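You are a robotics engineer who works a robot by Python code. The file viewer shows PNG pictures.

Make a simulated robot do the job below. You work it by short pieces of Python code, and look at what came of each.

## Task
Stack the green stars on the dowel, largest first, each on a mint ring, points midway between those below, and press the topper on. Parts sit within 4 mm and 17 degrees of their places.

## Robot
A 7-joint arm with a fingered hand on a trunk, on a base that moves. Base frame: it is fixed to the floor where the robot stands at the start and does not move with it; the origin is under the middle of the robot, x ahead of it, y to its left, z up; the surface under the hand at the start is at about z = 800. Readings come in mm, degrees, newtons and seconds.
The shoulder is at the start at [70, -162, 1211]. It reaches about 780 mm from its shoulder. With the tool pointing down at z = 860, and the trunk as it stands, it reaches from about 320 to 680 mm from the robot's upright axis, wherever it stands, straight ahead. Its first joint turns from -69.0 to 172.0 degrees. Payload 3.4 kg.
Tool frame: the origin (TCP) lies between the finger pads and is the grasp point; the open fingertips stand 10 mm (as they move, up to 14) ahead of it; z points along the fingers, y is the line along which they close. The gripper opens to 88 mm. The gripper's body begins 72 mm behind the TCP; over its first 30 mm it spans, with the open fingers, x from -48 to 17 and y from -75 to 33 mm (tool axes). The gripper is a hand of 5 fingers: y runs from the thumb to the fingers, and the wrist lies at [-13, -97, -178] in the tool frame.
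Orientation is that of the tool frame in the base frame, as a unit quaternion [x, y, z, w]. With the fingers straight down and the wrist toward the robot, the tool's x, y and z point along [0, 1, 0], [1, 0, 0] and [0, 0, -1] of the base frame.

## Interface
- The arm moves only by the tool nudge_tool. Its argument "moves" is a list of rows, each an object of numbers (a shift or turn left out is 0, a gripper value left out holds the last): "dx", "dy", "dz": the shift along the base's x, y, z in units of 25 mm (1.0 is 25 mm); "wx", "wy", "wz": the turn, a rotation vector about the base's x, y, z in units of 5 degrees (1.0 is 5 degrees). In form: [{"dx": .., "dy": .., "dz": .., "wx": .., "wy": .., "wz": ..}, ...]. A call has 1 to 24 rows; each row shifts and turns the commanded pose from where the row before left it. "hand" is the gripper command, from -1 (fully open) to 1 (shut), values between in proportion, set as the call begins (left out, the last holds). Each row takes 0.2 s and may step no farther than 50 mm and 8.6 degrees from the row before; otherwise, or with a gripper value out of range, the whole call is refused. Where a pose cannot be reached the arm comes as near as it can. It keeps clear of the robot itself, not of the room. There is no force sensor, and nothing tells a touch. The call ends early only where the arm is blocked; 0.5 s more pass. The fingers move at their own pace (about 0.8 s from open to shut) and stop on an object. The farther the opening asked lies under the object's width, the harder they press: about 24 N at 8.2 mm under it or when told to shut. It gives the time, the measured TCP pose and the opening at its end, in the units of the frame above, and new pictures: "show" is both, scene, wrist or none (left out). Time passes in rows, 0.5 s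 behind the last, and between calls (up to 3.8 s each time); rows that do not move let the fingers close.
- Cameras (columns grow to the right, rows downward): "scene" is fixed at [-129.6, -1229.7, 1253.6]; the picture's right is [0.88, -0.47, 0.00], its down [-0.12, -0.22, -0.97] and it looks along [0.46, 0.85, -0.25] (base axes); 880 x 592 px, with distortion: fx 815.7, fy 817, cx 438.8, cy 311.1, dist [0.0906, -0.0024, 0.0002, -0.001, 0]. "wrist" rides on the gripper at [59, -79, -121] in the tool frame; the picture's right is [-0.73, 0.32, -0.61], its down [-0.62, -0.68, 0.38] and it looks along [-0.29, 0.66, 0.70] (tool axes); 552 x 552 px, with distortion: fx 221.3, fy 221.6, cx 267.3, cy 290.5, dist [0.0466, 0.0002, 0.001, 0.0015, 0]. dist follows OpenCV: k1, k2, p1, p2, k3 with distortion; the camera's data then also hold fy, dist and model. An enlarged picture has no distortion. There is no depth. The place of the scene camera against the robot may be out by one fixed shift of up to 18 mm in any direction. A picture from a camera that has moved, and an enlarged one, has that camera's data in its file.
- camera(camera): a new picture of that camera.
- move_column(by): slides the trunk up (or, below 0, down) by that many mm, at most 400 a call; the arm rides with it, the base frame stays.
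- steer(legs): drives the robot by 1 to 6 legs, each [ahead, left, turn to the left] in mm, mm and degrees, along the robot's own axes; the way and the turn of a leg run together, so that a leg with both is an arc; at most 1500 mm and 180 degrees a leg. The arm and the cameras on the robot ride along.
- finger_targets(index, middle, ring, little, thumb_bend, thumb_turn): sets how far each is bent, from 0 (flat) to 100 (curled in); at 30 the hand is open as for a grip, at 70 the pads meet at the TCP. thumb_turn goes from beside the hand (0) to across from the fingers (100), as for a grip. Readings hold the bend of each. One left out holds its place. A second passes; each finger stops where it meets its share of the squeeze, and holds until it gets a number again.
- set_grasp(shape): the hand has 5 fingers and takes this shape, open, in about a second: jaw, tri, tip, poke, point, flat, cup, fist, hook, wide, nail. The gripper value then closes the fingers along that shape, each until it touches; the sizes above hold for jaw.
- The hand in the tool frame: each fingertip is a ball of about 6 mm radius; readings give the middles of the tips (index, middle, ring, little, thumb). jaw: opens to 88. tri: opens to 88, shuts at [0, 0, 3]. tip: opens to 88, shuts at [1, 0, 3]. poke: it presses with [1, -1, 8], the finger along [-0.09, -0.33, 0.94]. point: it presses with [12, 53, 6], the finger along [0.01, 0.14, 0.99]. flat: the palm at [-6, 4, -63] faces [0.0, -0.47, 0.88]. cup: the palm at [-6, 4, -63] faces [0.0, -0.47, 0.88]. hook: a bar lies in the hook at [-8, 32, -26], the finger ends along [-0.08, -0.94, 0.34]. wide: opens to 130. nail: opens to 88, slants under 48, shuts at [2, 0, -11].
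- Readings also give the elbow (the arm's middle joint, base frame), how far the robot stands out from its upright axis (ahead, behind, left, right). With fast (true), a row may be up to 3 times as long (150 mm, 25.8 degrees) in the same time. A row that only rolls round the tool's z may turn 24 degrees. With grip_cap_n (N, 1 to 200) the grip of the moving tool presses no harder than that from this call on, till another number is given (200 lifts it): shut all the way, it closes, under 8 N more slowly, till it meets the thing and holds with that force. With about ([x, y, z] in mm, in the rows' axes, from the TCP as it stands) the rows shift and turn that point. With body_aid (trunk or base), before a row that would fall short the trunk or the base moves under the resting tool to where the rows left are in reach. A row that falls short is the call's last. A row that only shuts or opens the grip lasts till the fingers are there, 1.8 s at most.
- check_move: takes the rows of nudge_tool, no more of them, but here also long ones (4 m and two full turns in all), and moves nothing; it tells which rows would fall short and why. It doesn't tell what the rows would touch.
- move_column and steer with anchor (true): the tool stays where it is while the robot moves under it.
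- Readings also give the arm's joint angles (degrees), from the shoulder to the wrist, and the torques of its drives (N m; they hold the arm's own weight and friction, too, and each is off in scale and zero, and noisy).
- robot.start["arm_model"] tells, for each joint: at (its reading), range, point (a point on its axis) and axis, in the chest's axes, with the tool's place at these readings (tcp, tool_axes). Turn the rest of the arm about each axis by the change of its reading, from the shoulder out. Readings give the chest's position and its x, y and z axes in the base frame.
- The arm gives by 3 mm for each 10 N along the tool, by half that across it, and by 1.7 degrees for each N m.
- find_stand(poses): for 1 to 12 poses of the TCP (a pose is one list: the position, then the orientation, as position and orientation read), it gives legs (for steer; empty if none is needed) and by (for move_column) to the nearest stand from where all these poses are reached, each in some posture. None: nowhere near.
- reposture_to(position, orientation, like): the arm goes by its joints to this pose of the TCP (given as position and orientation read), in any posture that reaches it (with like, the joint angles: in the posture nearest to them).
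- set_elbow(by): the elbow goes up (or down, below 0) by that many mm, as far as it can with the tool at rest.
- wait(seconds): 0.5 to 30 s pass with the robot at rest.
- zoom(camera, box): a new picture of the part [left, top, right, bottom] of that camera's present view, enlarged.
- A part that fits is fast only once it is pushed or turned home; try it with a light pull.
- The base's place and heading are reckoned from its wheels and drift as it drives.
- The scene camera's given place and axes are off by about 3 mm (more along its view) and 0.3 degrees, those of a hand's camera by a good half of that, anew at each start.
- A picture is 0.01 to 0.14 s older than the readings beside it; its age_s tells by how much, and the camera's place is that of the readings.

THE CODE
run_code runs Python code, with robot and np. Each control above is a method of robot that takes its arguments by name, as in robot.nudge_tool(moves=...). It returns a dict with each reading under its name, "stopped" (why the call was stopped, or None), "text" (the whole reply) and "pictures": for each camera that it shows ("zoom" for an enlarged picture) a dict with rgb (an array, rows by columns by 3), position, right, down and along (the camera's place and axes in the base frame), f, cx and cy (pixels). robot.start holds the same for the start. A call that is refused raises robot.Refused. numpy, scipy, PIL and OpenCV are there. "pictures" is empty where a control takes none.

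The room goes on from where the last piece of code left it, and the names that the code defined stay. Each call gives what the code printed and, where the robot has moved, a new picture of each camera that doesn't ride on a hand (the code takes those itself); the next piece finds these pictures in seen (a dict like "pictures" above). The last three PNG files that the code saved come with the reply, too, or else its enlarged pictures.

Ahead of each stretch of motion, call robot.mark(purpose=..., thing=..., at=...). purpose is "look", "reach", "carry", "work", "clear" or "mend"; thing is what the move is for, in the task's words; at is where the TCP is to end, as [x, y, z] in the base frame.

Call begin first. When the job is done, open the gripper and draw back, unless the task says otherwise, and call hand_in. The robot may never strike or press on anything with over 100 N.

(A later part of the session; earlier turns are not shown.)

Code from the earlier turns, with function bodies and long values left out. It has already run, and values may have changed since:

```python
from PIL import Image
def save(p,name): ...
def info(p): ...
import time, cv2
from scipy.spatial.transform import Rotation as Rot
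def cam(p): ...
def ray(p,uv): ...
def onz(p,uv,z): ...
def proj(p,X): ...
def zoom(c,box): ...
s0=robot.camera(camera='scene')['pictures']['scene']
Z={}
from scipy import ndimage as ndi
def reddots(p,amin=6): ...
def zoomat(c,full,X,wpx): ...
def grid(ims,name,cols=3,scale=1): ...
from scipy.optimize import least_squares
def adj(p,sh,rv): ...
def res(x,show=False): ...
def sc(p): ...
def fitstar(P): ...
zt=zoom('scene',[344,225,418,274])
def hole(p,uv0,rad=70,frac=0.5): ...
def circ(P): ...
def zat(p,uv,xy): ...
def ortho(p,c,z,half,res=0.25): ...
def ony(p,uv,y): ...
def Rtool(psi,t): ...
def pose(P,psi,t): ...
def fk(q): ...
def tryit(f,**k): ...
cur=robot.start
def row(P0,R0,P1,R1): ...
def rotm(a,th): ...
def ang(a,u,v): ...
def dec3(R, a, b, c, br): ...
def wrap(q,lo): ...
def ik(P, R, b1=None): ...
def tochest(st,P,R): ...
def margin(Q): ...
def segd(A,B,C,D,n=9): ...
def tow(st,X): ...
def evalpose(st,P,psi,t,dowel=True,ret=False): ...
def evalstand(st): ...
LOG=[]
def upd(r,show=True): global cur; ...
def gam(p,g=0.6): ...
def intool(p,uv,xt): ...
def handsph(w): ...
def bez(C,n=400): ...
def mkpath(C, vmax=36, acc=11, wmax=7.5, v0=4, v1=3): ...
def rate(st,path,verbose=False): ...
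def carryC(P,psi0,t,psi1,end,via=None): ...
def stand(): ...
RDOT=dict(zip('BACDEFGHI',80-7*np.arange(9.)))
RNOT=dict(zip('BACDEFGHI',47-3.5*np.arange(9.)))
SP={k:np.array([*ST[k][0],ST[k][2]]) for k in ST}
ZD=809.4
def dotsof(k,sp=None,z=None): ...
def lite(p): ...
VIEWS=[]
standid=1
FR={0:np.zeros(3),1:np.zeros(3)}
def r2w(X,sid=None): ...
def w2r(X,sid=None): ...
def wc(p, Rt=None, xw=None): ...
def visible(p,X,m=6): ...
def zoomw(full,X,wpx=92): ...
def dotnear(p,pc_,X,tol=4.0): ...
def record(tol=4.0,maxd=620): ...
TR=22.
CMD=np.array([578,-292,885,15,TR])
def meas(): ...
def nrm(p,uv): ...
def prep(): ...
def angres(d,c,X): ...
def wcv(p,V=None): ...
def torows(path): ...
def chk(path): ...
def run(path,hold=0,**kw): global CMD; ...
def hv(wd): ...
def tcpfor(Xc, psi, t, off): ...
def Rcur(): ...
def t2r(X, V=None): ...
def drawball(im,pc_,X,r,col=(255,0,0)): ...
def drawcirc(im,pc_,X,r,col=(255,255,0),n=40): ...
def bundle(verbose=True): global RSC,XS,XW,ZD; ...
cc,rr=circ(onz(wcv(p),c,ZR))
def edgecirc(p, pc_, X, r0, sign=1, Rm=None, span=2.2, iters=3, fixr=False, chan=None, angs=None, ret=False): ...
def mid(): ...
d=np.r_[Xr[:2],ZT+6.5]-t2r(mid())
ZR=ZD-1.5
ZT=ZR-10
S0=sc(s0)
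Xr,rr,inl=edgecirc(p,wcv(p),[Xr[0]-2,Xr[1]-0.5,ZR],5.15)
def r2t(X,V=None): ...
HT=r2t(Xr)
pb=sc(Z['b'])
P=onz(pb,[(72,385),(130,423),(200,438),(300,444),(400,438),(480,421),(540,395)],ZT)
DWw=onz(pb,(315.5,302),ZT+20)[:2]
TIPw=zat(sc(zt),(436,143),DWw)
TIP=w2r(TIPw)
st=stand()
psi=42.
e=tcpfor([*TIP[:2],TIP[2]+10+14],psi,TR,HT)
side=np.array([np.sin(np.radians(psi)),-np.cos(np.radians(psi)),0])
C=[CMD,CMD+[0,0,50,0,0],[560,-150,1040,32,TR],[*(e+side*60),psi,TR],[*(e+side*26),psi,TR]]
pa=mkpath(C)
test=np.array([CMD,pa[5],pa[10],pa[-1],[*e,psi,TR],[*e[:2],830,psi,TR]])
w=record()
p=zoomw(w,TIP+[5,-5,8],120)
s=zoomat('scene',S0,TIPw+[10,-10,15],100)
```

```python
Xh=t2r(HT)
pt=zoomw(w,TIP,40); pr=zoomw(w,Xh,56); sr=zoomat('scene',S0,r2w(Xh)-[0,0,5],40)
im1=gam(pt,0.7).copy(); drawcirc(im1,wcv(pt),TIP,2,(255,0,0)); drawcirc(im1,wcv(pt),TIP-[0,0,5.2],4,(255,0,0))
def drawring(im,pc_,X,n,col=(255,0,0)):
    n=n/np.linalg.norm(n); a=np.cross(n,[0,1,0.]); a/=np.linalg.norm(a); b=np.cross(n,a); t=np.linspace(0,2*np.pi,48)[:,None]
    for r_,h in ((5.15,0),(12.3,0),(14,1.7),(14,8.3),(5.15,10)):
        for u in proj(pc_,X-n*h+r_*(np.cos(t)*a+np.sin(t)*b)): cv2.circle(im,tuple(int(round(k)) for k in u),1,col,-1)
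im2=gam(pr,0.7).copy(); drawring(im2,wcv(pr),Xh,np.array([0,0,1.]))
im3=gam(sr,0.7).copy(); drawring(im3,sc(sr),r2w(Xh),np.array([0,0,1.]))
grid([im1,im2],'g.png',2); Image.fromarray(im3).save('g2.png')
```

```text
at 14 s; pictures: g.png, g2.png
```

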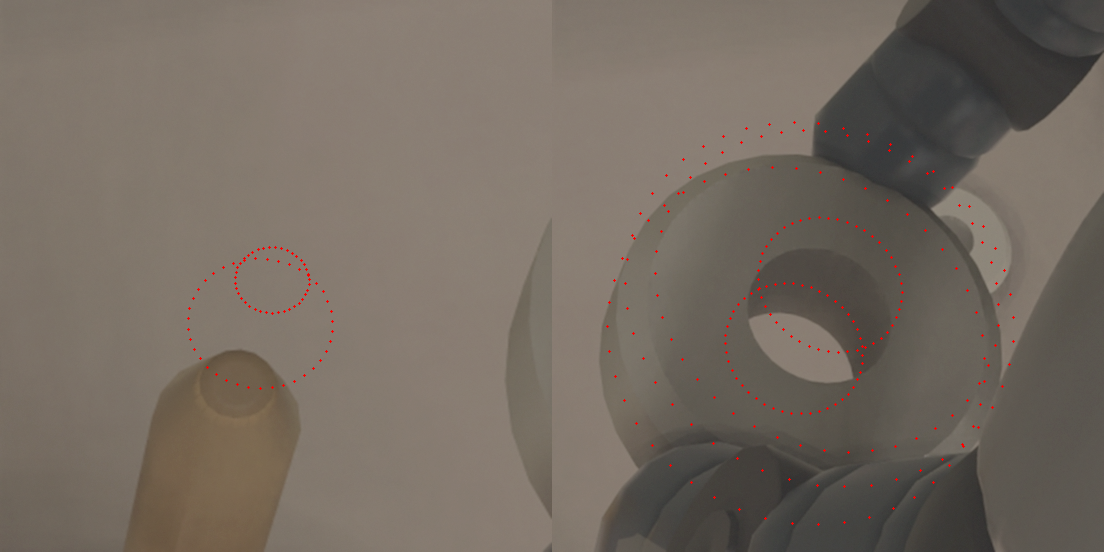

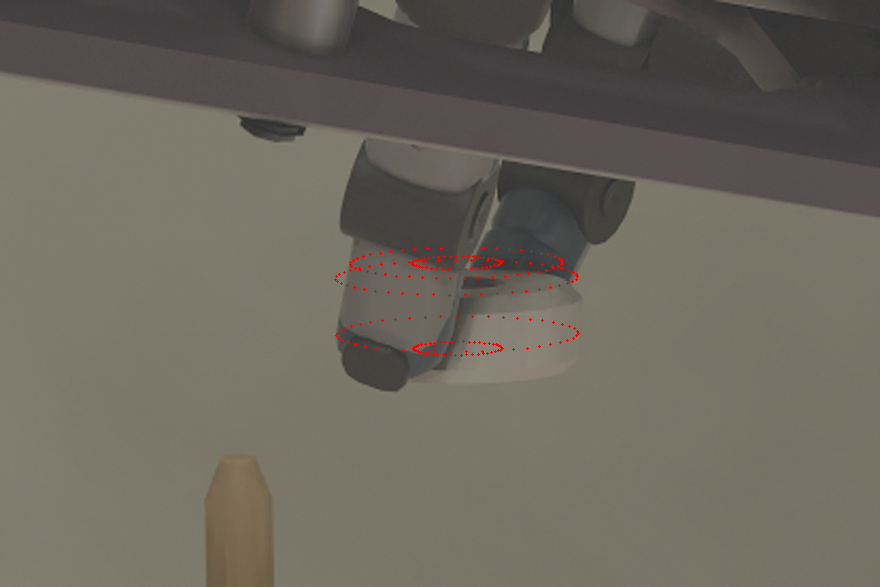

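```python
from scipy.spatial import ConvexHull
def tri(rays):
    A=np.zeros((3,3)); b=np.zeros(3)
    for c,v in rays:
        M=np.eye(3)-np.outer(v,v); A+=M; b+=M@c
    X=np.linalg.solve(A,b); return X,[float(np.linalg.norm(np.cross(X-c,v))) for c,v in rays]
def sray(p,uv):
    c,v=ray(sc(p),uv); a=w2r(c); b=w2r(c+v[0]*1000); return a,(b-a)/1000
def wray(p,uv,V=None):
    c,v=ray(wcv(p,V),uv); return c,v[0]
TIP,er=tri([sray(zt,(436,143)),wray(pt,(238,384))]); print(TIP,er)
def frame(tilt): return Rot.from_rotvec(np.radians([tilt[0],tilt[1],0])).as_matrix()
def occl(pc_,uv,grow=1.5):
    # thumb and index capsules as seen in the wrist picture
    c,v=ray(pc_,uv); bad=np.zeros(len(uv),bool); ft=np.array(cur['fingertips'])
    for a in np.linspace(0,1,14):
        X=t2r(ft[4]*(1-a)+np.array([1,-32,-80])*a); bad|=np.linalg.norm(np.cross(X-c,v),axis=1)<7.5+5.5*a+grow
    return bad
def edgesearch(im,uv,nn,rng):
    s=np.linspace(-rng,rng,int(4*rng)+1); P=uv[:,None,:]+s[None,:,None]*nn[:,None,:]
    v=np.stack([ndi.map_coordinates(im[...,k],[P[...,1],P[...,0]],order=1,mode='nearest') for k in range(3)],-1)
    g=np.linalg.norm(np.gradient(v,axis=1),axis=-1); gw=g*np.exp(-0.5*(s/(rng*0.9))**2)
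    j=gw.argmax(1); return s[j],g[np.arange(len(j)),j]
def fitring(p,X0,tilt0=(0,0),rngs=(22,14,8,5,4),draw=True):
    pc_=wcv(p); im=np.log(ndi.gaussian_filter(p['rgb'].astype(np.float32),(1.5,1.5,0))+10)
    x=np.r_[X0,tilt0].astype(float); t=np.linspace(0,2*np.pi,90,endpoint=False); U=np.c_[np.cos(t),np.sin(t),0*t]; Tn=np.c_[-np.sin(t),np.cos(t),0*t]
    ring=lambda r,h:U*r-[0,0,h]
    pj=lambda L,x:proj(pc_,x[:3]+L@frame(x[3:]).T)
    sc_=p['f']/np.linalg.norm(x[:3]-pc_['position'])/13.7
    for it,rng in enumerate(rngs):
        top=ring(5.15,0); bot=ring(5.15,10); poly=pj(top,x).astype(np.float32)
        ins=np.array([cv2.pointPolygonTest(poly,tuple(map(float,u)),True)>8*sc_ for u in pj(bot,x)])
        O=np.vstack([ring(12.3,0),ring(13.9,1.7),ring(13.9,8.3),ring(12.3,10)]); hv_=ConvexHull(pj(O,x)).vertices
        L=np.vstack([top,bot[ins],O[hv_]]); T=np.vstack([Tn,Tn[ins],np.tile(Tn,(4,1))[hv_]])
        uv=pj(L,x); tn=pj(L+T*0.1,x)-uv; tn/=np.linalg.norm(tn,axis=1,keepdims=True); nn=np.c_[tn[:,1],-tn[:,0]]
        ok=~occl(pc_,uv)&(uv>5).all(1)&(uv<547).all(1); L,uv,nn=L[ok],uv[ok],nn[ok]
        s_,g=edgesearch(im,uv,nn,max(3,rng*sc_)); tg=uv+s_[:,None]*nn; ok=g>0.003; L,tg,nn=L[ok],tg[ok],nn[ok]
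        oo=least_squares(lambda y:((pj(L,y)-tg)*nn).sum(1),x,loss='cauchy',f_scale=max(1.0,rng/6)*sc_); x=oo.x
    im=gam(p,0.7).copy()
    for u in pj(L,x): cv2.circle(im,tuple(int(round(k)) for k in u),1,(255,0,0),-1)
    return x[:3],frame(x[3:])[:,2],float((np.abs(oo.fun)<1.5*sc_).mean()),im
X0=onz(wcv(pr),(267,316),Xh[2]-2.4)
Xf,nf,inl,im2=fitring(pr,X0); print(Xf,nf,np.degrees(np.arccos(nf[2])),inl,'tool',r2t(Xf),Rcur().T@nf)
im3=gam(sr,0.7).copy(); drawring(im3,sc(sr),r2w(Xf),nf)
im1=gam(pt,0.7).copy(); drawcirc(im1,wcv(pt),TIP,2.1,(255,0,0)); drawcirc(im1,wcv(pt),TIP-[0,0,5.2],4,(255,0,0))
pf=zoomw(w,[*TIP[:2],824],60); im4=gam(pf,0.7).copy(); drawcirc(im4,wcv(pf),[*TIP[:2],823.4],4,(255,0,0)); drawcirc(im4,wcv(pf),[*TIP[:2],900],4,(255,0,0))
print(zat(pb,(315.5,302),r2w(TIP)[:2]),r2w(TIP))
grid([im1,im2,im4],'g.png',3); Image.fromarray(im3).save('g2.png')
```

```text
[ 467.50997831   79.43749923 1033.16318272] [0.27515590341074686, 0.2751559034108826]
[ 489.28253195   65.00345013 1053.9199566 ] [-0.00297597  0.00819951  0.99996196] 0.49978982933511956 0.9671052631578947 tool [1.45395876 0.06505538 0.9114149 ] [ 0.38766009  0.0079722  -0.92176792]
[467.92341961  81.57058409 823.46120185] [ 467.08201911   81.94954341 1033.16318272]
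at 14 s; pictures: g.png, g2.png
```

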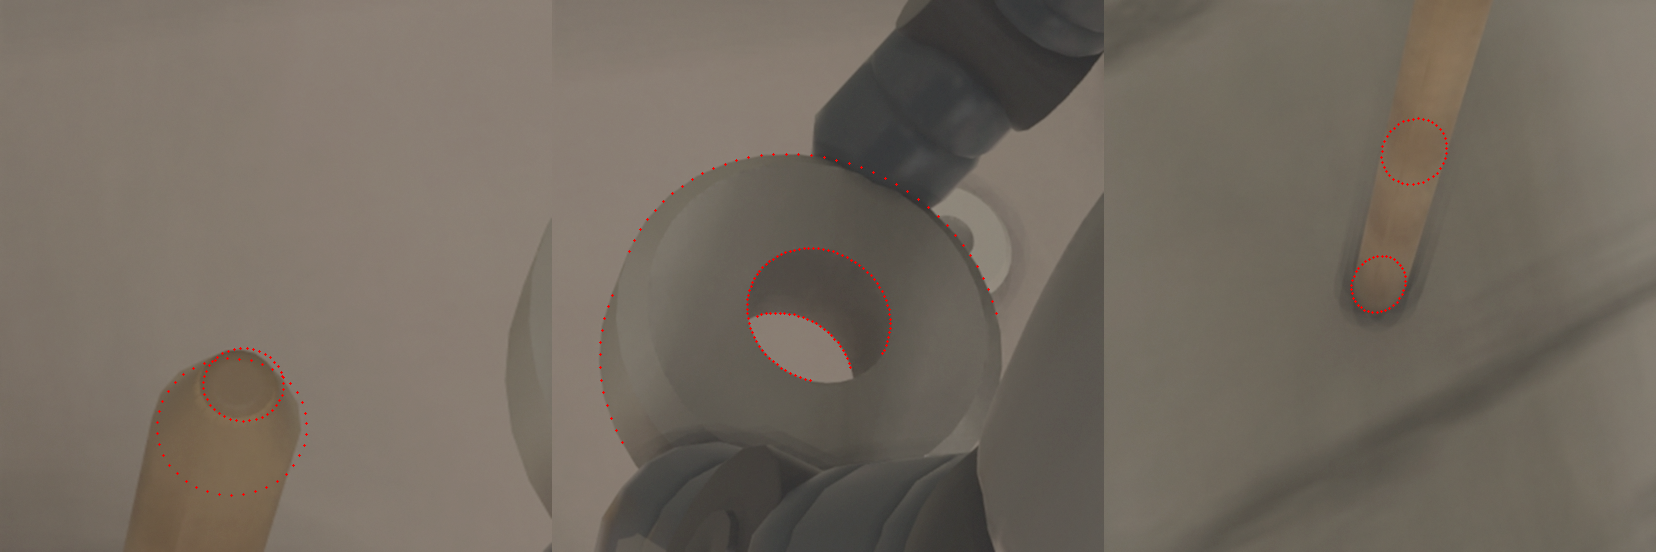

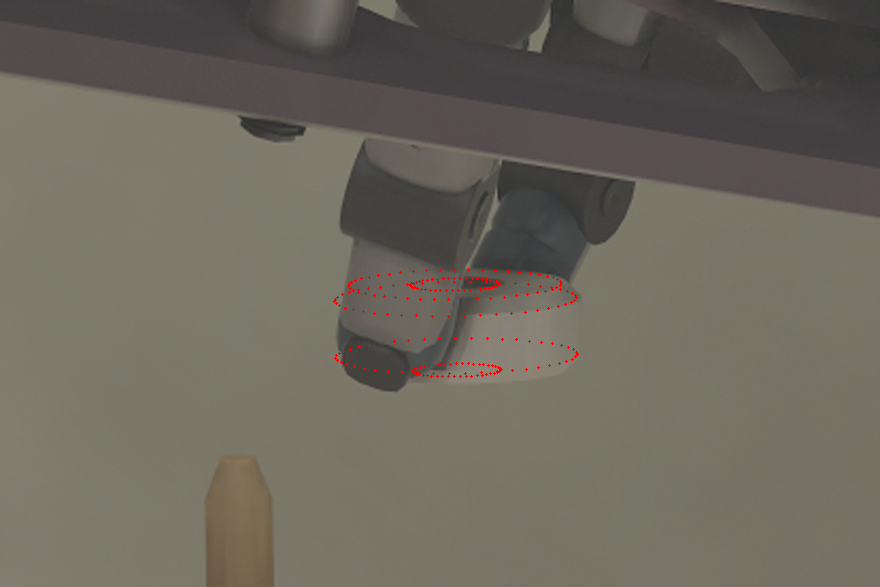

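```python
TIP=onz(wcv(pt),(238,384),TIP[2]); print(TIP); DW=TIP[:2].copy(); DTOP=TIP[2]; ZB=823.4
def threadpath(d,gap,depth,vmax=22):
    # d: xy shift; gap: height of the part's underside over the tip; depth: how far below the tip it is to end
    n=max(2,int(np.ceil(np.linalg.norm(d)/11))+1); P=[CMD.copy()]; drop=max(0,gap-7)
    for a in np.linspace(0,1,n+1)[1:]:
        s=0.5-0.5*np.cos(np.pi*a); P.append(CMD+[d[0]*s,d[1]*s,-drop*a*a,0,0])
    z=0; tot=gap-drop+depth; steps=[]; 
    for v in [2,3.5,5,6,8,12,17]+[vmax]*20:
        v=min(v,max(2.5,np.sqrt(2*4.5*(tot-z))*0.8))
        if z+v>tot-1: steps.append(tot); break
        z+=v; steps.append(z)
    return np.array(P+[P[-1]-[0,0,s,0,0] for s in steps])
B_=Xf-nf*10; pa=threadpath(TIP[:2]-(Xf-nf*5)[:2],B_[2]-TIP[2],32); print((pa-pa[0]).round(1)[:,:3].tolist())
HT=r2t(Xf)
r=run(pa)
w=record(); bundle(False); Xh=t2r(HT)
pr=zoomw(w,Xh+[0,0,8],80); sr=zoomat('scene',S0,r2w(Xh)+[0,0,15],100)
grid([gam(pr,0.7),gam(sr,0.7)],'g.png',2)
```

```text
[ 467.25221571   79.53729779 1033.16318272]
[[0.0, 0.0, 0.0], [-3.2, 2.1, -0.2], [-11.0, 7.3, -0.9], [-18.8, 12.4, -2.1], [-22.0, 14.6, -3.8], [-22.0, 14.6, -5.8], [-22.0, 14.6, -9.3], [-22.0, 14.6, -14.3], [-22.0, 14.6, -20.3], [-22.0, 14.6, -28.3], [-22.0, 14.6, -37.4], [-22.0, 14.6, -42.8]]
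stopped: None | P [468.8, 77.1, 1010.3] w 22.4 q [71.7, 10.8, -77.3, 104.6, 58.6, -63.9, 57.6] elb [422.9, -297.7, 1118.3] t 16.6
   err [ 1.58 -1.14 -0.74 -0.17  0.11] tips [0.6, 16.7, 3.2] [0.2, -18.4, 2.5] bend [59.0, 99.0, 100.0, 100.0, 60.0, 100.0]
view 6 dots 4
at 17 s; pictures: scene, g.png
```

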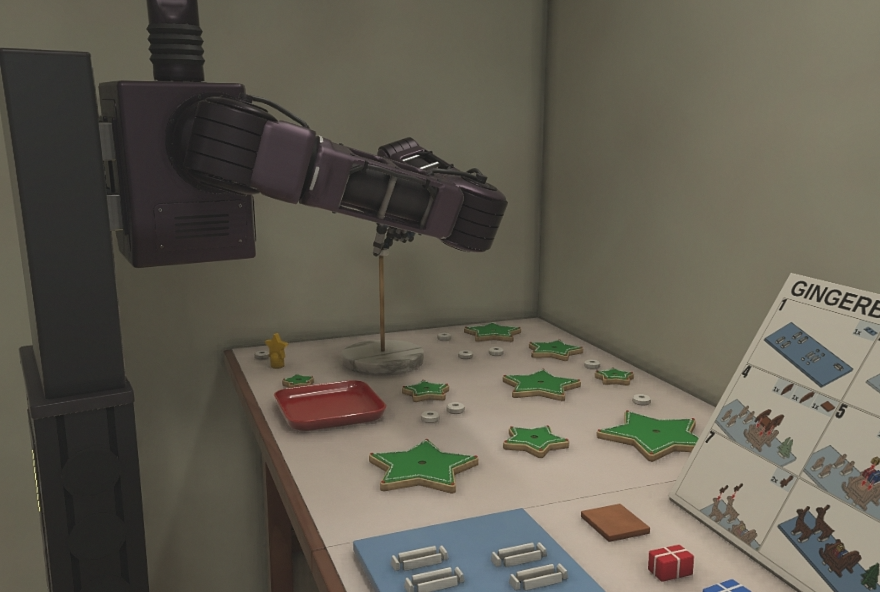

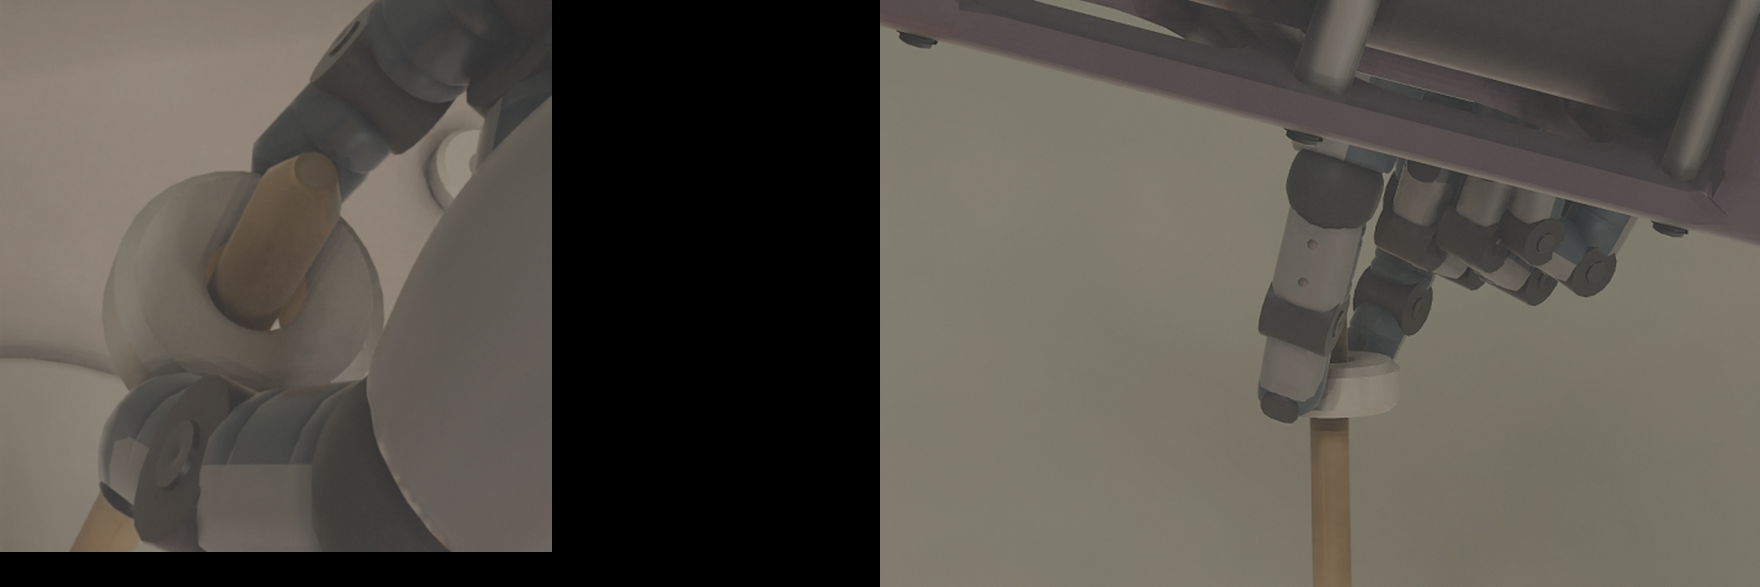

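```python
Xf,nf,inl,im2=fitring(pr,Xh); print('ring',Xf.round(2),nf.round(3),inl,'tool',r2t(Xf).round(2),HT.round(2),'noise',VIEWS[-1]['n'].round(2))
print('tip',onz(wcv(pr),(315,172),TIP[2]).round(2),TIP.round(2))
im=gam(pr,0.7).copy(); drawcirc(im,wcv(pr),TIP,2.1,(255,0,0)); drawcirc(im,wcv(pr),TIP-[0,0,5.2],4,(255,0,0)); drawcirc(im,wcv(pr),[*TIP[:2],Xf[2]],4,(255,0,0)); drawcirc(im,wcv(pr),[*TIP[:2],900],4,(255,0,0))
grid([im,im2],'g.png',2)
# clearance of the hand from the dowel's line
def dowclear(HT,t,w_):
    S=handsph(w_); up=np.array([np.sin(np.radians(t)),0,-np.cos(np.radians(t))]); d=S[:,:3]-HT
    return np.sort(np.linalg.norm(np.cross(d,up),axis=1)-S[:,3]-4)[:4]
print(dowclear(HT,TR,23))
print([ (l['time'],l['chest position']) for l in LOG])
```

```text
ring [ 467.04   78.35 1013.71] [0.103 0.23  0.968] 0.6861313868613139 tool [ 3.95 -0.14 -2.71] [1.45 0.07 0.91] noise [ 0.1  -0.63 -0.58 -0.04  0.01  0.01]
tip [ 468.12   80.07 1033.16] [ 467.25   79.54 1033.16]
[6.95047675 7.0365756  7.0660947  7.39995789]
[(0.9, [1.3, -3.0, 1210.7]), (2.8, [55.3, -110.8, 1211.5]), (6.5, [56.4, -110.6, 1213.1]), (7.9, [56.4, -110.8, 1211.9]), (8.6, [56.3, -110.8, 1211.9]), (10.2, [56.1, -110.8, 1211.9]), (14.0, [56.7, -109.7, 1210.6]), (16.6, [56.6, -110.5, 1211.3])]
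at 17 s; pictures: g.png
```

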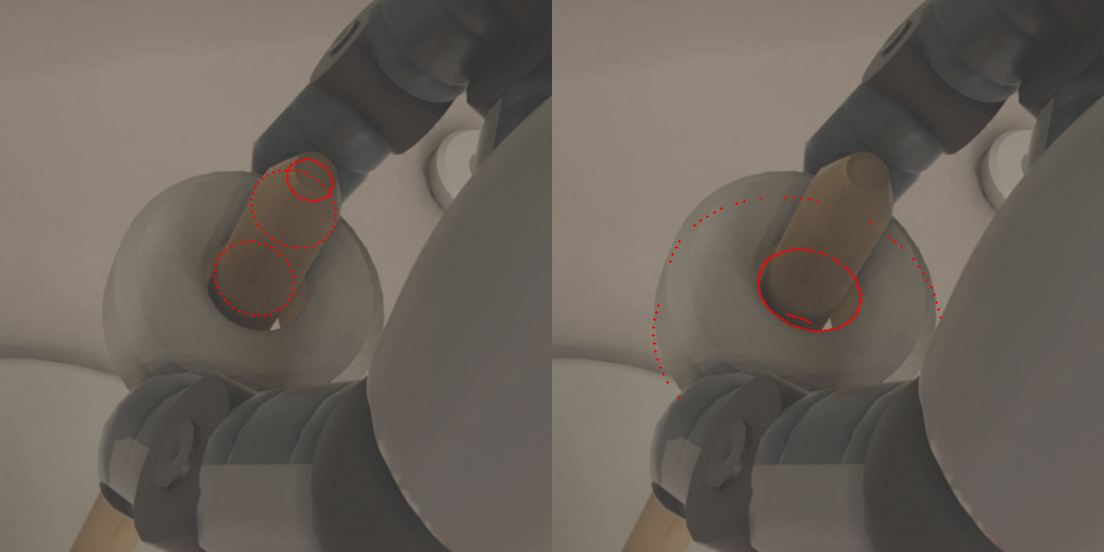

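```python
def occl(pc_,uv,grow=1.5):
    c,v=ray(pc_,uv); bad=np.zeros(len(uv),bool); ft=np.array(cur['fingertips'])
    for a in np.linspace(0,1,14):
        X=t2r(ft[4]*(1-a)+np.array([1,-32,-80])*a); bad|=np.linalg.norm(np.cross(X-c,v),axis=1)<7.5+5.5*a+grow
    if MASKD is not None:
        for z in np.arange(MASKD,TIP[2],2.):
            bad|=np.linalg.norm(np.cross(np.r_[TIP[:2],z]-c,v),axis=1)<5.0
    return bad
MASKD=Xh[2]+4
Xf,nf,inl,im2=fitring(pr,Xh,rngs=(10,6,4,4)); MASKD=None
print('ring',Xf.round(2),nf.round(3),inl,'tool',r2t(Xf).round(2),HT.round(2),Xh.round(2))
dv=onz(wcv(pr),(315,172),TIP[2])
d=dv[:2]-Xh[:2]; print('offset',d)
def downpath(d,dz,vmax=26):
    pa=mkpath([CMD,CMD+[0,0,dz,0,0]],vmax=vmax,acc=6,v0=4,v1=1.5)
    for i in range(1,len(pa)): pa[i,:2]+=np.array(d)*min(1,i/2)
    return pa
pa=downpath(d,ZB+10-Xh[2]); print(len(pa),np.diff(pa[:,2]).round(1))
Image.fromarray(im2).save('g.png')
```

```text
ring [ 469.19   78.13 1007.05] [ 0.052 -0.236  0.97 ] 0.6086956521739131 tool [-0.03  1.34  2.85] [1.45 0.07 0.91] [ 467.81   77.77 1009.42]
offset [0.30781084 2.3036493 ]
13 [ -6.2 -11.3 -16.4 -21.5 -24.  -23.8 -21.  -17.5 -13.9 -10.3  -6.8  -3.2]
at 17 s; pictures: g.png
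```

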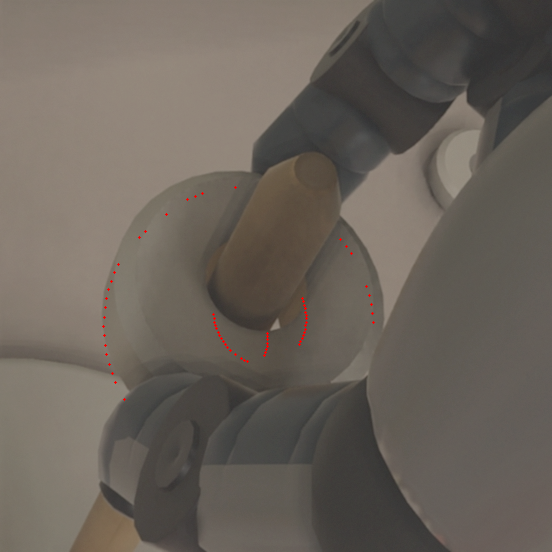

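```python
MASKD=Xh[2]+4
ims=[]
for dz in (0,2):
    X0=onz(wcv(pr),(256,282),Xh[2]+dz)
    Xf,nf,inl,im2=fitring(pr,X0,rngs=(8,6,4,4,3)); ims.append(im2)
    print('ring',Xf.round(2),nf.round(3),inl,'tool',r2t(Xf).round(2),HT.round(2),Xh.round(2))
MASKD=None
sr=zoomat('scene',S0,r2w(Xh)-[0,0,5],40); im3=gam(sr,0.7).copy(); drawring(im3,sc(sr),r2w(Xf),nf)
grid(ims,'g.png',2); Image.fromarray(im3).save('g2.png')
```

```text
ring [ 467.88   79.45 1012.43] [0.021 0.017 1.   ] 0.9545454545454546 tool [ 3.7   1.22 -1.43] [1.45 0.07 0.91] [ 467.81   77.77 1009.42]
ring [ 467.89   79.45 1012.43] [0.021 0.017 1.   ] 0.9545454545454546 tool [ 3.71  1.23 -1.43] [1.45 0.07 0.91] [ 467.81   77.77 1009.42]
at 17 s; pictures: g.png, g2.png
```

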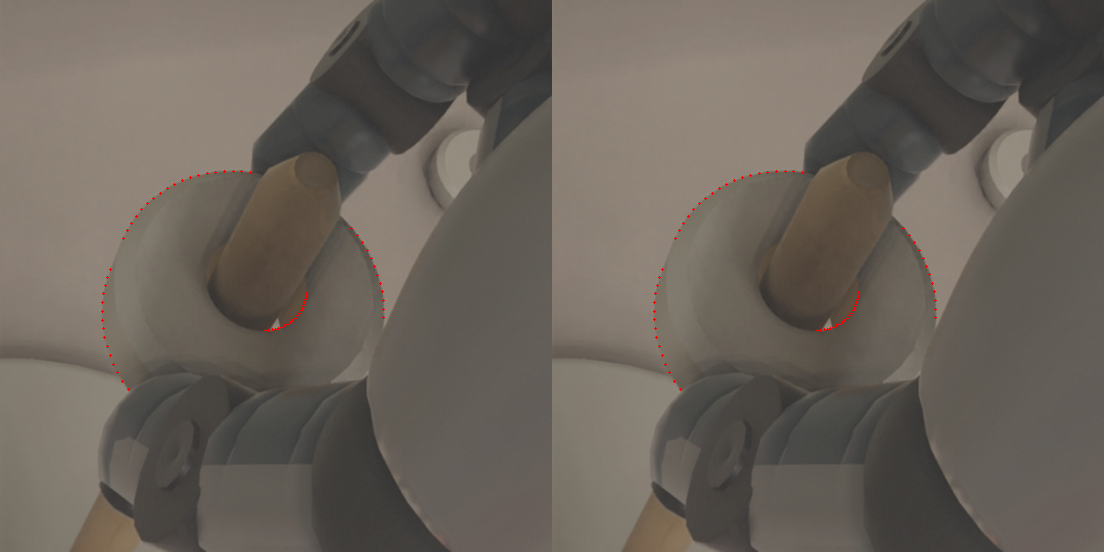

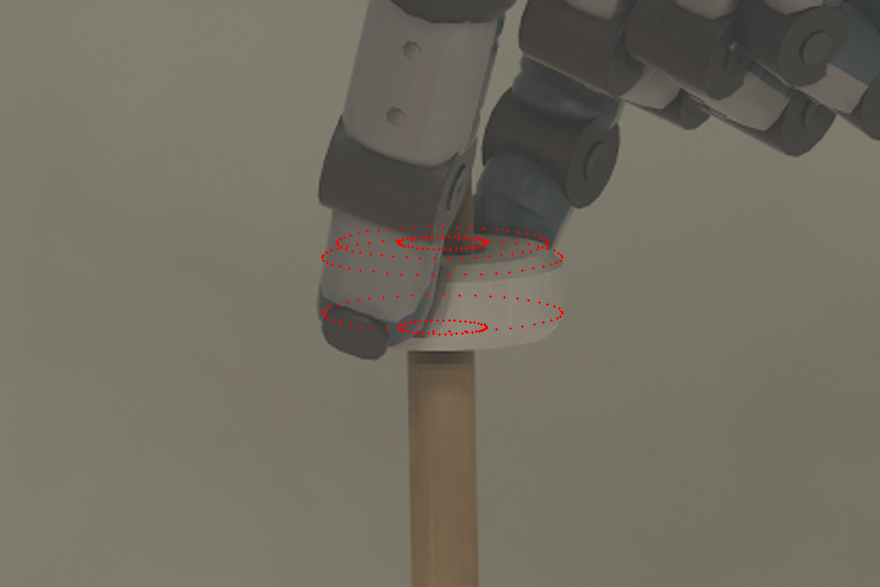

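```python
HT=r2t([468.0,79.8,1011.6])
pa=downpath([0.2,1.3],ZB+10.3-1011.6)
r=run(pa)
w=record(); bundle(False); Xh=t2r(HT); print(Xh,VIEWS[-1]['n'].round(2))
pr=zoomw(w,Xh+[0,0,8],80); sr=zoomat('scene',S0,r2w(Xh)+[0,0,15],100)
Image.fromarray(gam(w,0.8)).save('w.png')
grid([gam(pr,0.7),gam(sr,0.7)],'g.png',2)
```

```text
stopped: None | P [467.1, 79.6, 833.3] w 22.9 q [53.8, 9.3, -87.0, 88.0, 44.3, -44.6, 49.2] elb [374.7, -289.4, 1031.0] t 19.2
   err [-0.32  0.06  0.16 -0.17  0.11] tips [0.6, 16.7, 3.2] [0.2, -18.4, 2.5] bend [59.0, 99.0, 100.0, 100.0, 60.0, 100.0]
view 7 dots 3
[466.18298174  83.03021681 835.10136272] [-0.02  0.1  -0.09 -0.01  0.02  0.04]
at 19 s; pictures: scene, w.png, g.png
```

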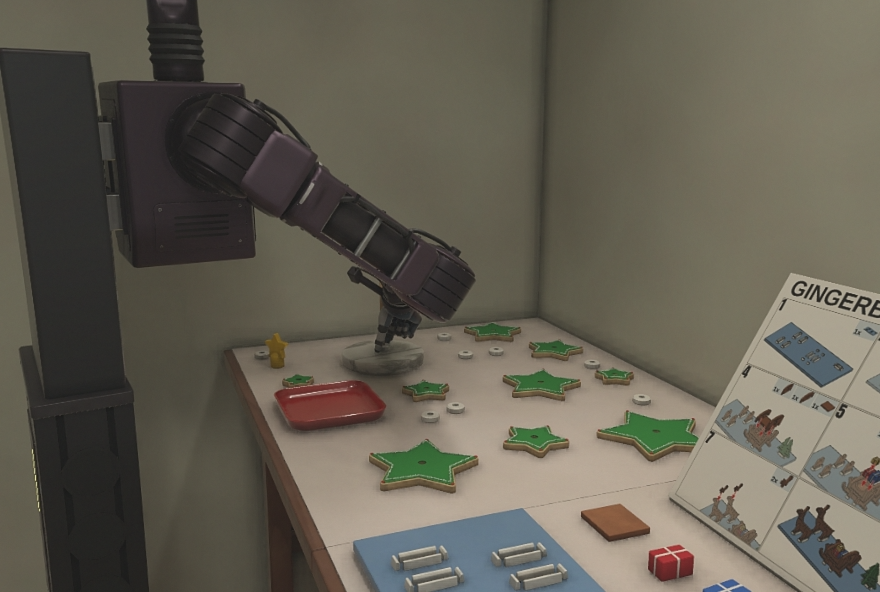

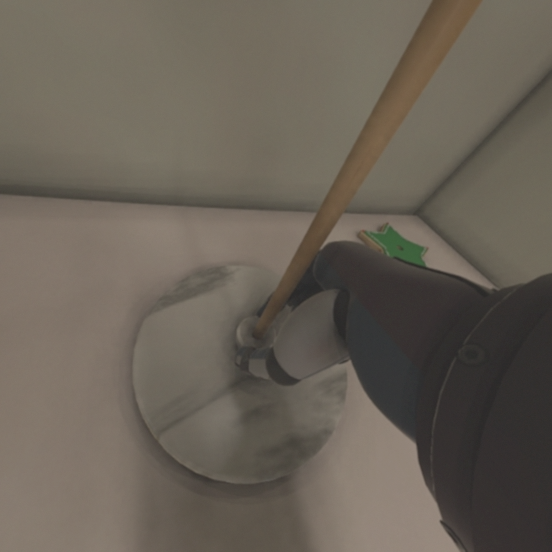

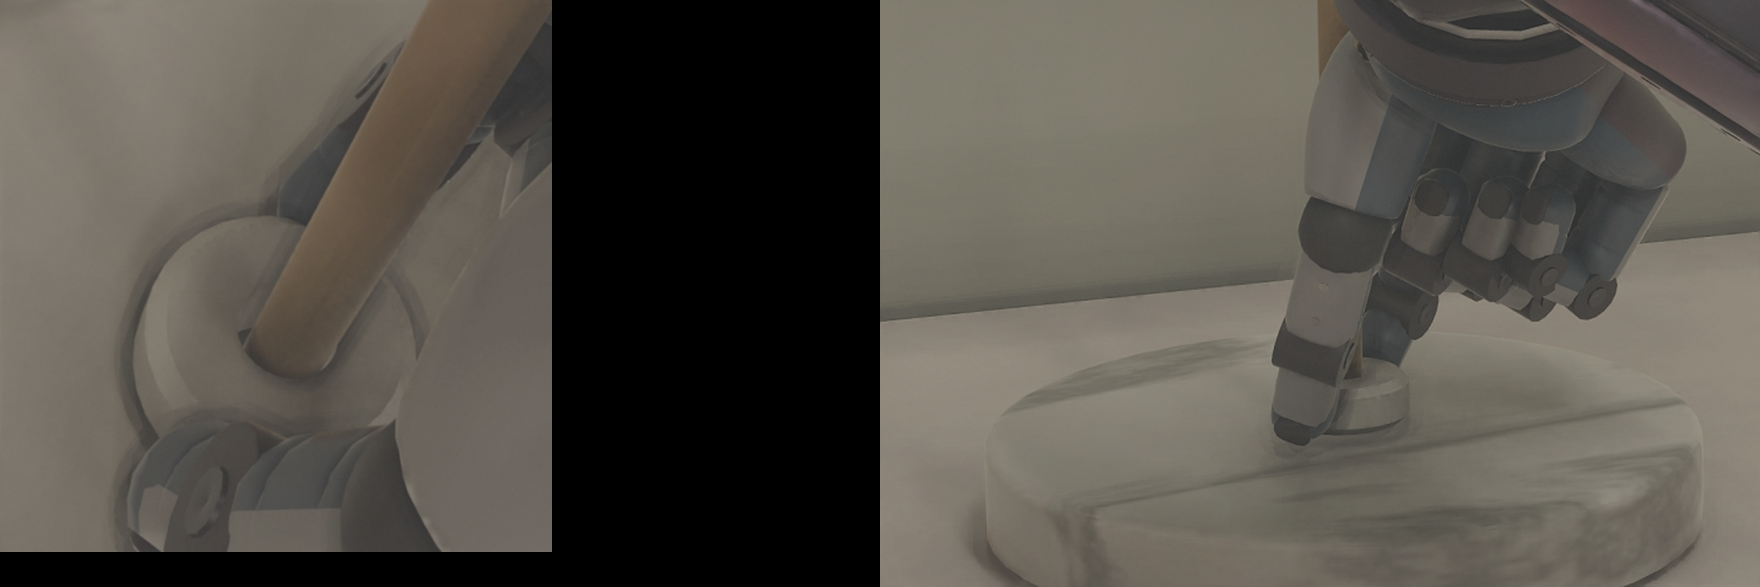

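```python
robot.mark(purpose='clear',thing='mint ring',at=[500.,45.,860.])
r=upd(robot.finger_targets(index=22,thumb_bend=22)); print(r['fingertips'],r['bend'])
zb2=zoom('scene',[330,300,477,398])
a=gam(Z['b'],0.7).astype(float); b=gam(zb2,0.7).astype(float)
grid([gam(zb2,0.7),np.clip(128+(a-b)*3,0,255).astype(np.uint8)],'g.png',2)
def starpick(k,psi_near,t,zc,dx=0):
    sp=SP[k]; c=w2r([sp[0],sp[1],0]); th=sp[2]-FR[standid][2]
    psi=th-18+72*np.round((psi_near-(th-18))/72); u=np.array([-np.sin(np.radians(psi)),np.cos(np.radians(psi)),0])
    M=c-u*((RNOT[k]+6.6)*np.cos(np.radians(72))+dx); M[2]=zc
    return M,psi
def obst():
    O=[]
    return O
def clearance(path,w_,stackr=0,stackz=0,held=None):
    # least clearance of the hand from the dowel along a path
    S=handsph(w_); out=[]
    Pth=np.array(path); f=np.linspace(0,len(Pth)-1,(len(Pth)-1)*4+1); Pth=np.stack([np.interp(f,np.arange(len(Pth)),Pth[:,i]) for i in range(5)],1)
    for p in Pth:
        X=p[:3]+S[:,:3]@Rtool(*p[3:5]).T; rad=np.linalg.norm(X[:,:2]-DW,axis=1)
        dd=np.hypot(rad,np.maximum(0,X[:,2]-DTOP))-S[:,3]-4
        out.append(dd.min())
    return np.array(out)
TS=20.
M,psi=starpick('B',0,TS,ZT+6.3); print(M,psi)
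e=tcpfor(M+[0,0,16],psi,TS,[0.4,-0.5,2])
side=np.array([np.sin(np.radians(CMD[3])),-np.cos(np.radians(CMD[3])),0])
C=[CMD,CMD+[*(side*8+[0,0,18]),0,0],CMD+[*(side*90+[0,0,40]),0,0],[e[0]-10,e[1]+50,880,psi+3,TS],[*e[:2],e[2]+25,psi,TS],[*e,psi,TS]]
pa=mkpath(C); print(len(pa),rate(stand(),pa),chk(pa),clearance(pa,105)[:30].round())
```

```text
stopped: None | P [466.9, 80.1, 833.2] w 68.7 q [53.7, 9.3, -87.0, 88.1, 44.2, -44.7, 49.3] elb [374.7, -289.4, 1031.0] t 20.5
[[3.2, 36.0, 4.4], [-6.7, -3.1, -46.4], [-21.0, -3.6, -52.1], [-30.4, -5.9, -57.1], [-5.0, -47.2, 0.8]] [42.0, 98.0, 99.0, 100.0, 36.0, 100.0]
[ 658.56344589 -439.71848365  807.69095384] -11.365839050546583
21 32.086155338334095 every row is in reach [  6.   7.   8.   9.  11.  15.  19.  23.  27.  34.  41.  49.  56.  64.  71.  78.  86.  93. 101. 109. 117. 125. 133. 140. 146. 153. 160. 167. 174. 181.]
at 21 s; pictures: scene, g.png
```

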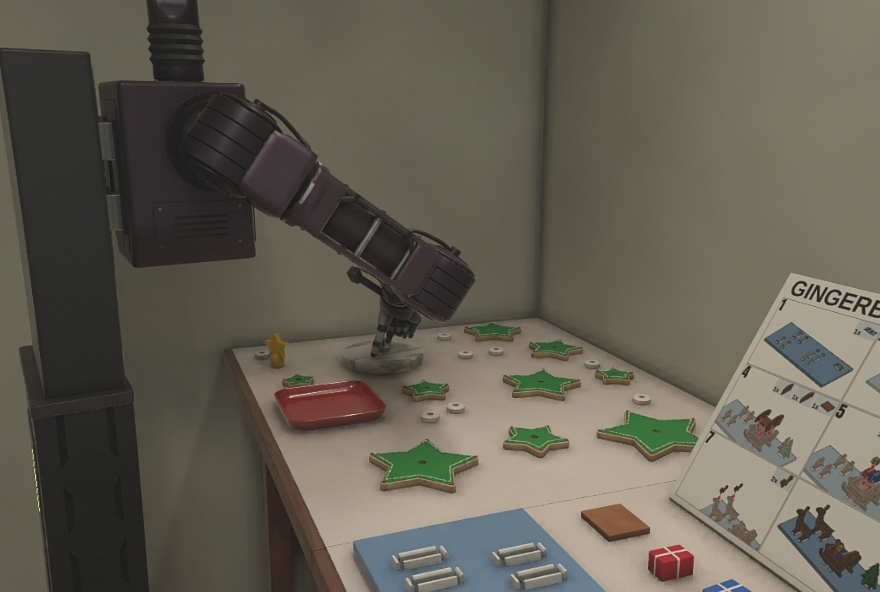

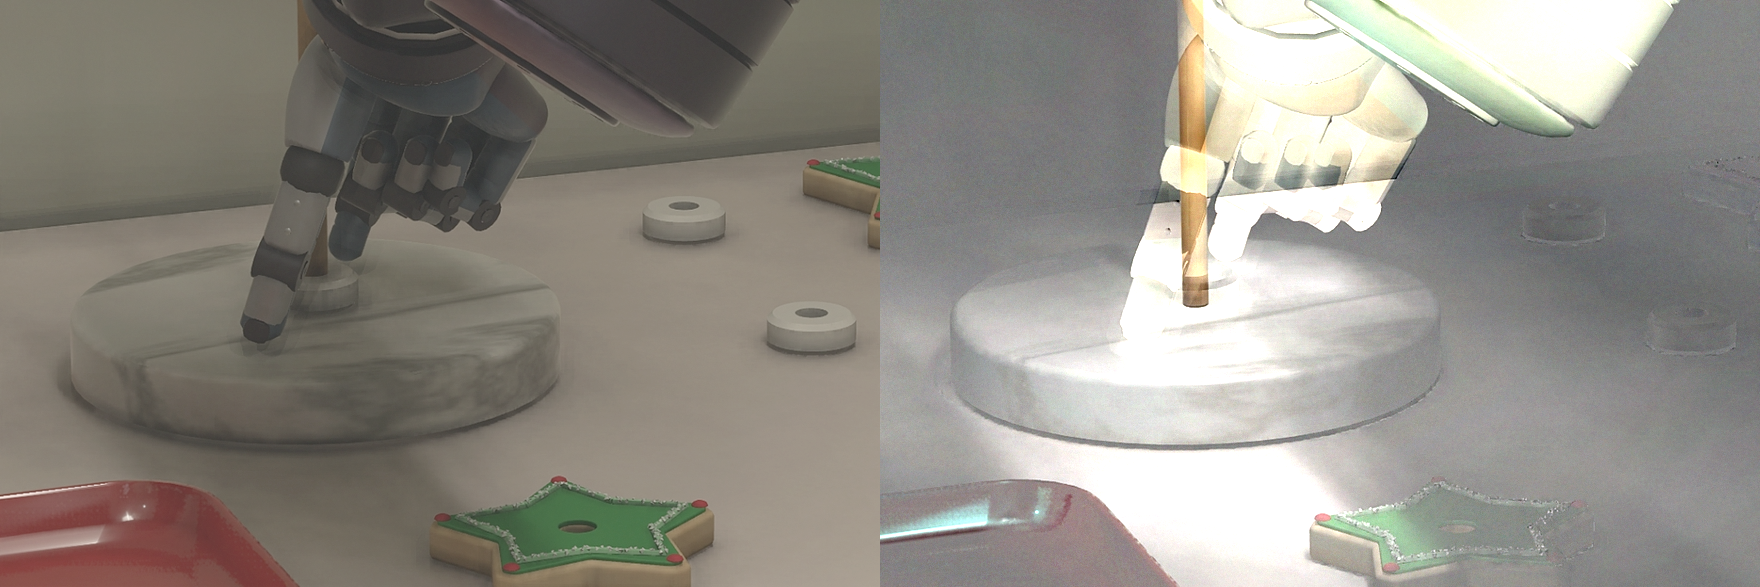

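```python
robot.mark(purpose='reach',thing='largest green star',at=[float(e[0]),float(e[1]),810.])
r=run(pa)
w=record(); bundle(); ZR=ZD-1.5; ZT=ZR-10
Xs=w2r([*SP['B'][:2],ZD]); p=zoomw(w,Xs,260); s=zoomat('scene',S0,r2w(Xs),147)
grid([gam(p,0.8),gam(s,0.8)],'g.png',2); print(r['fingertips'])
```

```text
stopped: None | P [658.7, -440.0, 824.9] w 86.7 q [54.3, 50.6, -73.9, 58.0, 86.5, -27.1, 18.3] elb [304.3, -489.6, 1091.5] t 25.1
   err [-0.14  0.86 -0.53 -0.1   0.38] tips [6.5, 46.1, 3.0] [-5.7, -54.4, -1.3] bend [32.0, 98.0, 99.0, 100.0, 16.0, 99.0]
view 8 dots 5
XS [ 6.51  0.44  9.71  0.28 -0.12 -0.14] XW [-1.47  2.3  -0.3   0.05 -0.09 -0.03] +- [0.3  0.43 0.42 0.05 0.05 0.07] ZD 812.8 +- 0.52 rs -0.58
FR {0: array([0., 0., 0.]), 1: array([-0.26,  2.43,  0.11])} rms [0.29, 0.2, 0.13, 0.21, 0.6, 0.51, 0.73, 0.83]
noise [[ 0.15 -0.71 -0.59 -0.05 -0.01 -0.  ]
 [ 0.04  0.06 -0.03 -0.    0.01  0.03]
 [ 0.66  0.2  -0.31 -0.01 -0.01  0.02]]
[[6.5, 46.1, 3.0], [-6.7, -3.1, -46.4], [-21.0, -3.6, -52.1], [-30.4, -5.9, -57.1], [-5.7, -54.4, -1.3]]
at 25 s; pictures: scene, g.png
```

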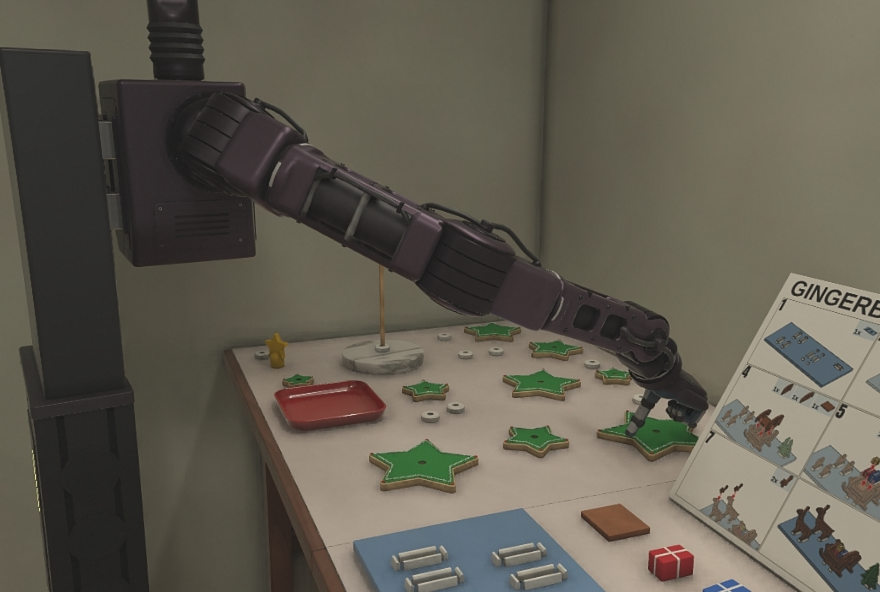

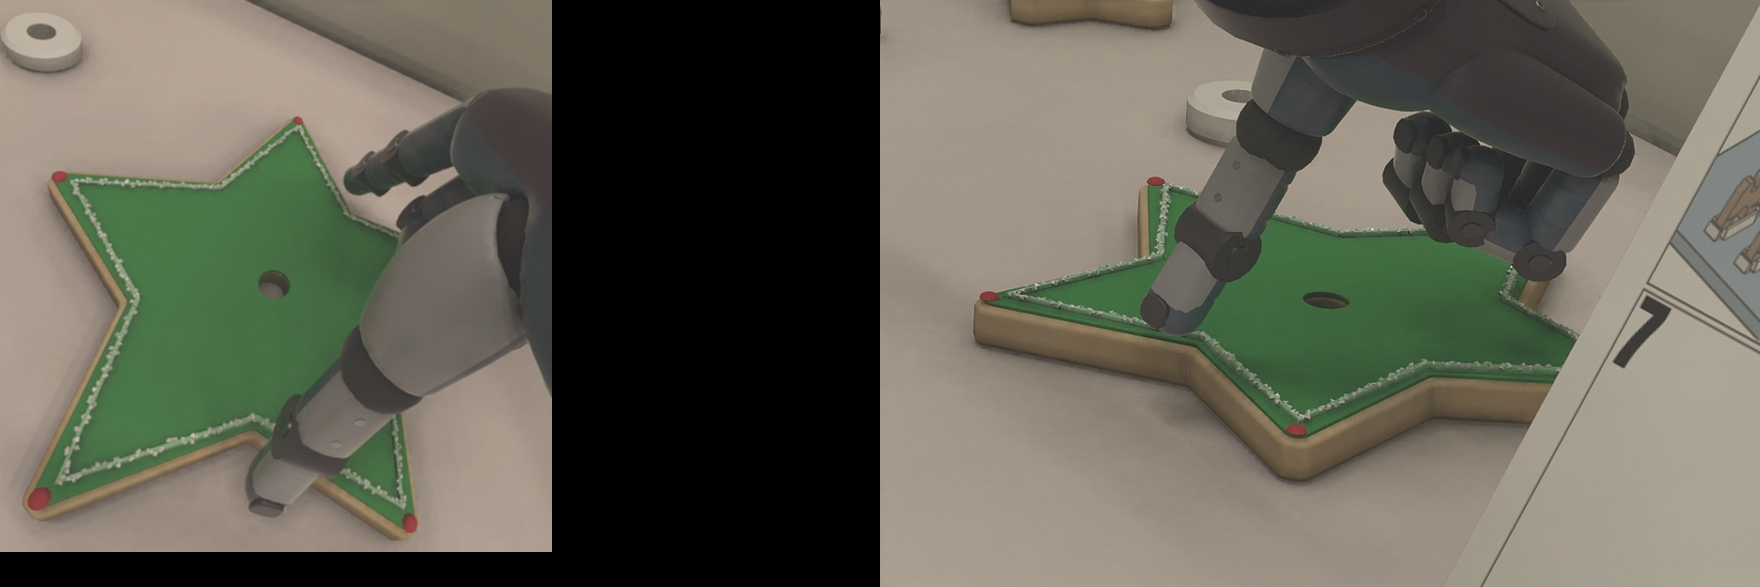

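```python
print(cur['text'])
def starpoly(k,Rn=None,Rt=None):
    Rn=RNOT[k] if Rn is None else Rn; Rt=RDOT[k]+7 if Rt is None else Rt
    a=np.radians(np.arange(10)*36); r=np.where(np.arange(10)%2==0,Rt,Rn)
    return np.c_[r*np.cos(a),r*np.sin(a)]
def drawstar(im,pc_,k,c,th,z,col=(255,0,0),Rn=None,Rt=None,M=None):
    P=starpoly(k,Rn,Rt)@rotm([0,0,1],np.radians(th))[:2,:2].T; P=np.vstack([P,P[:1]])
    f=np.linspace(0,10,301); P=np.c_[np.interp(f,np.arange(11),P[:,0]),np.interp(f,np.arange(11),P[:,1]),np.zeros(301)]
    if M is not None: P=P@M.T
    for u in proj(pc_,P+np.r_[c[:2],z]):
        if abs(u).max()<5000: cv2.circle(im,tuple(int(round(k_)) for k_ in u),1,col,-1)
ims=[]; th=SP['B'][2]-FR[1][2]
for a in (th+36+72,th+36+144):
    Xn=Xs+[47*np.cos(np.radians(a)),47*np.sin(np.radians(a)),-4]; q=zoomw(w,Xn,92); im=gam(q,0.7).copy()
    drawstar(im,wcv(q),'B',Xs,th,ZT+1); drawstar(im,wcv(q),'B',Xs,th,ZT+8.5,(0,0,255)); ims.append(im)
grid(ims,'g.png',2)
q=zoomat('scene',S0,r2w(Xs+[-40,0,-5]),80); im=gam(q,0.7).copy()
drawstar(im,sc(q),'B',SP['B'],SP['B'][2],ZT+1); drawstar(im,sc(q),'B',SP['B'],SP['B'][2],ZT+8.5,(0,0,255)); Image.fromarray(cv2.resize(im,None,fx=1.5,fy=1.5)).save('g2.png')
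```

```text
time: 25.1
position: [658.7, -440.0, 824.9]
orientation: [0.762, 0.623, 0.137, -0.112]
gripper_width: 86.7
shape: fingers
bend: [32.0, 98.0, 99.0, 100.0, 16.0, 99.0]
fingertips: [[6.5, 46.1, 3.0], [-6.7, -3.1, -46.4], [-21.0, -3.6, -52.1], [-30.4, -5.9, -57.1], [-5.7, -54.4, -1.3]]
joint angles: [54.3, 50.6, -73.9, 58.0, 86.5, -27.1, 18.3]
joint torques: [12.86, 5.93, 4.24, 1.58, -0.01, 0.59, 0.21]
elbow: [304.3, -489.6, 1091.5]
joints allow a turn about the tool's z of: [0.0, 0.0]
trunk travel left (down, up): [-697.0, 243.0]
robot x, y, heading: [56.0, -107.6, -0.1]
stands out: [659.0, 261.0, 261.0, 455.0]
chest position: [56.7, -110.4, 1213.1]
chest axes: [[1.0, 0.0001, -0.0008], [-0.0001, 1.0, 0.0022], [0.0008, -0.0022, 1.0]]
at 25 s; pictures: g.png, g2.png
```

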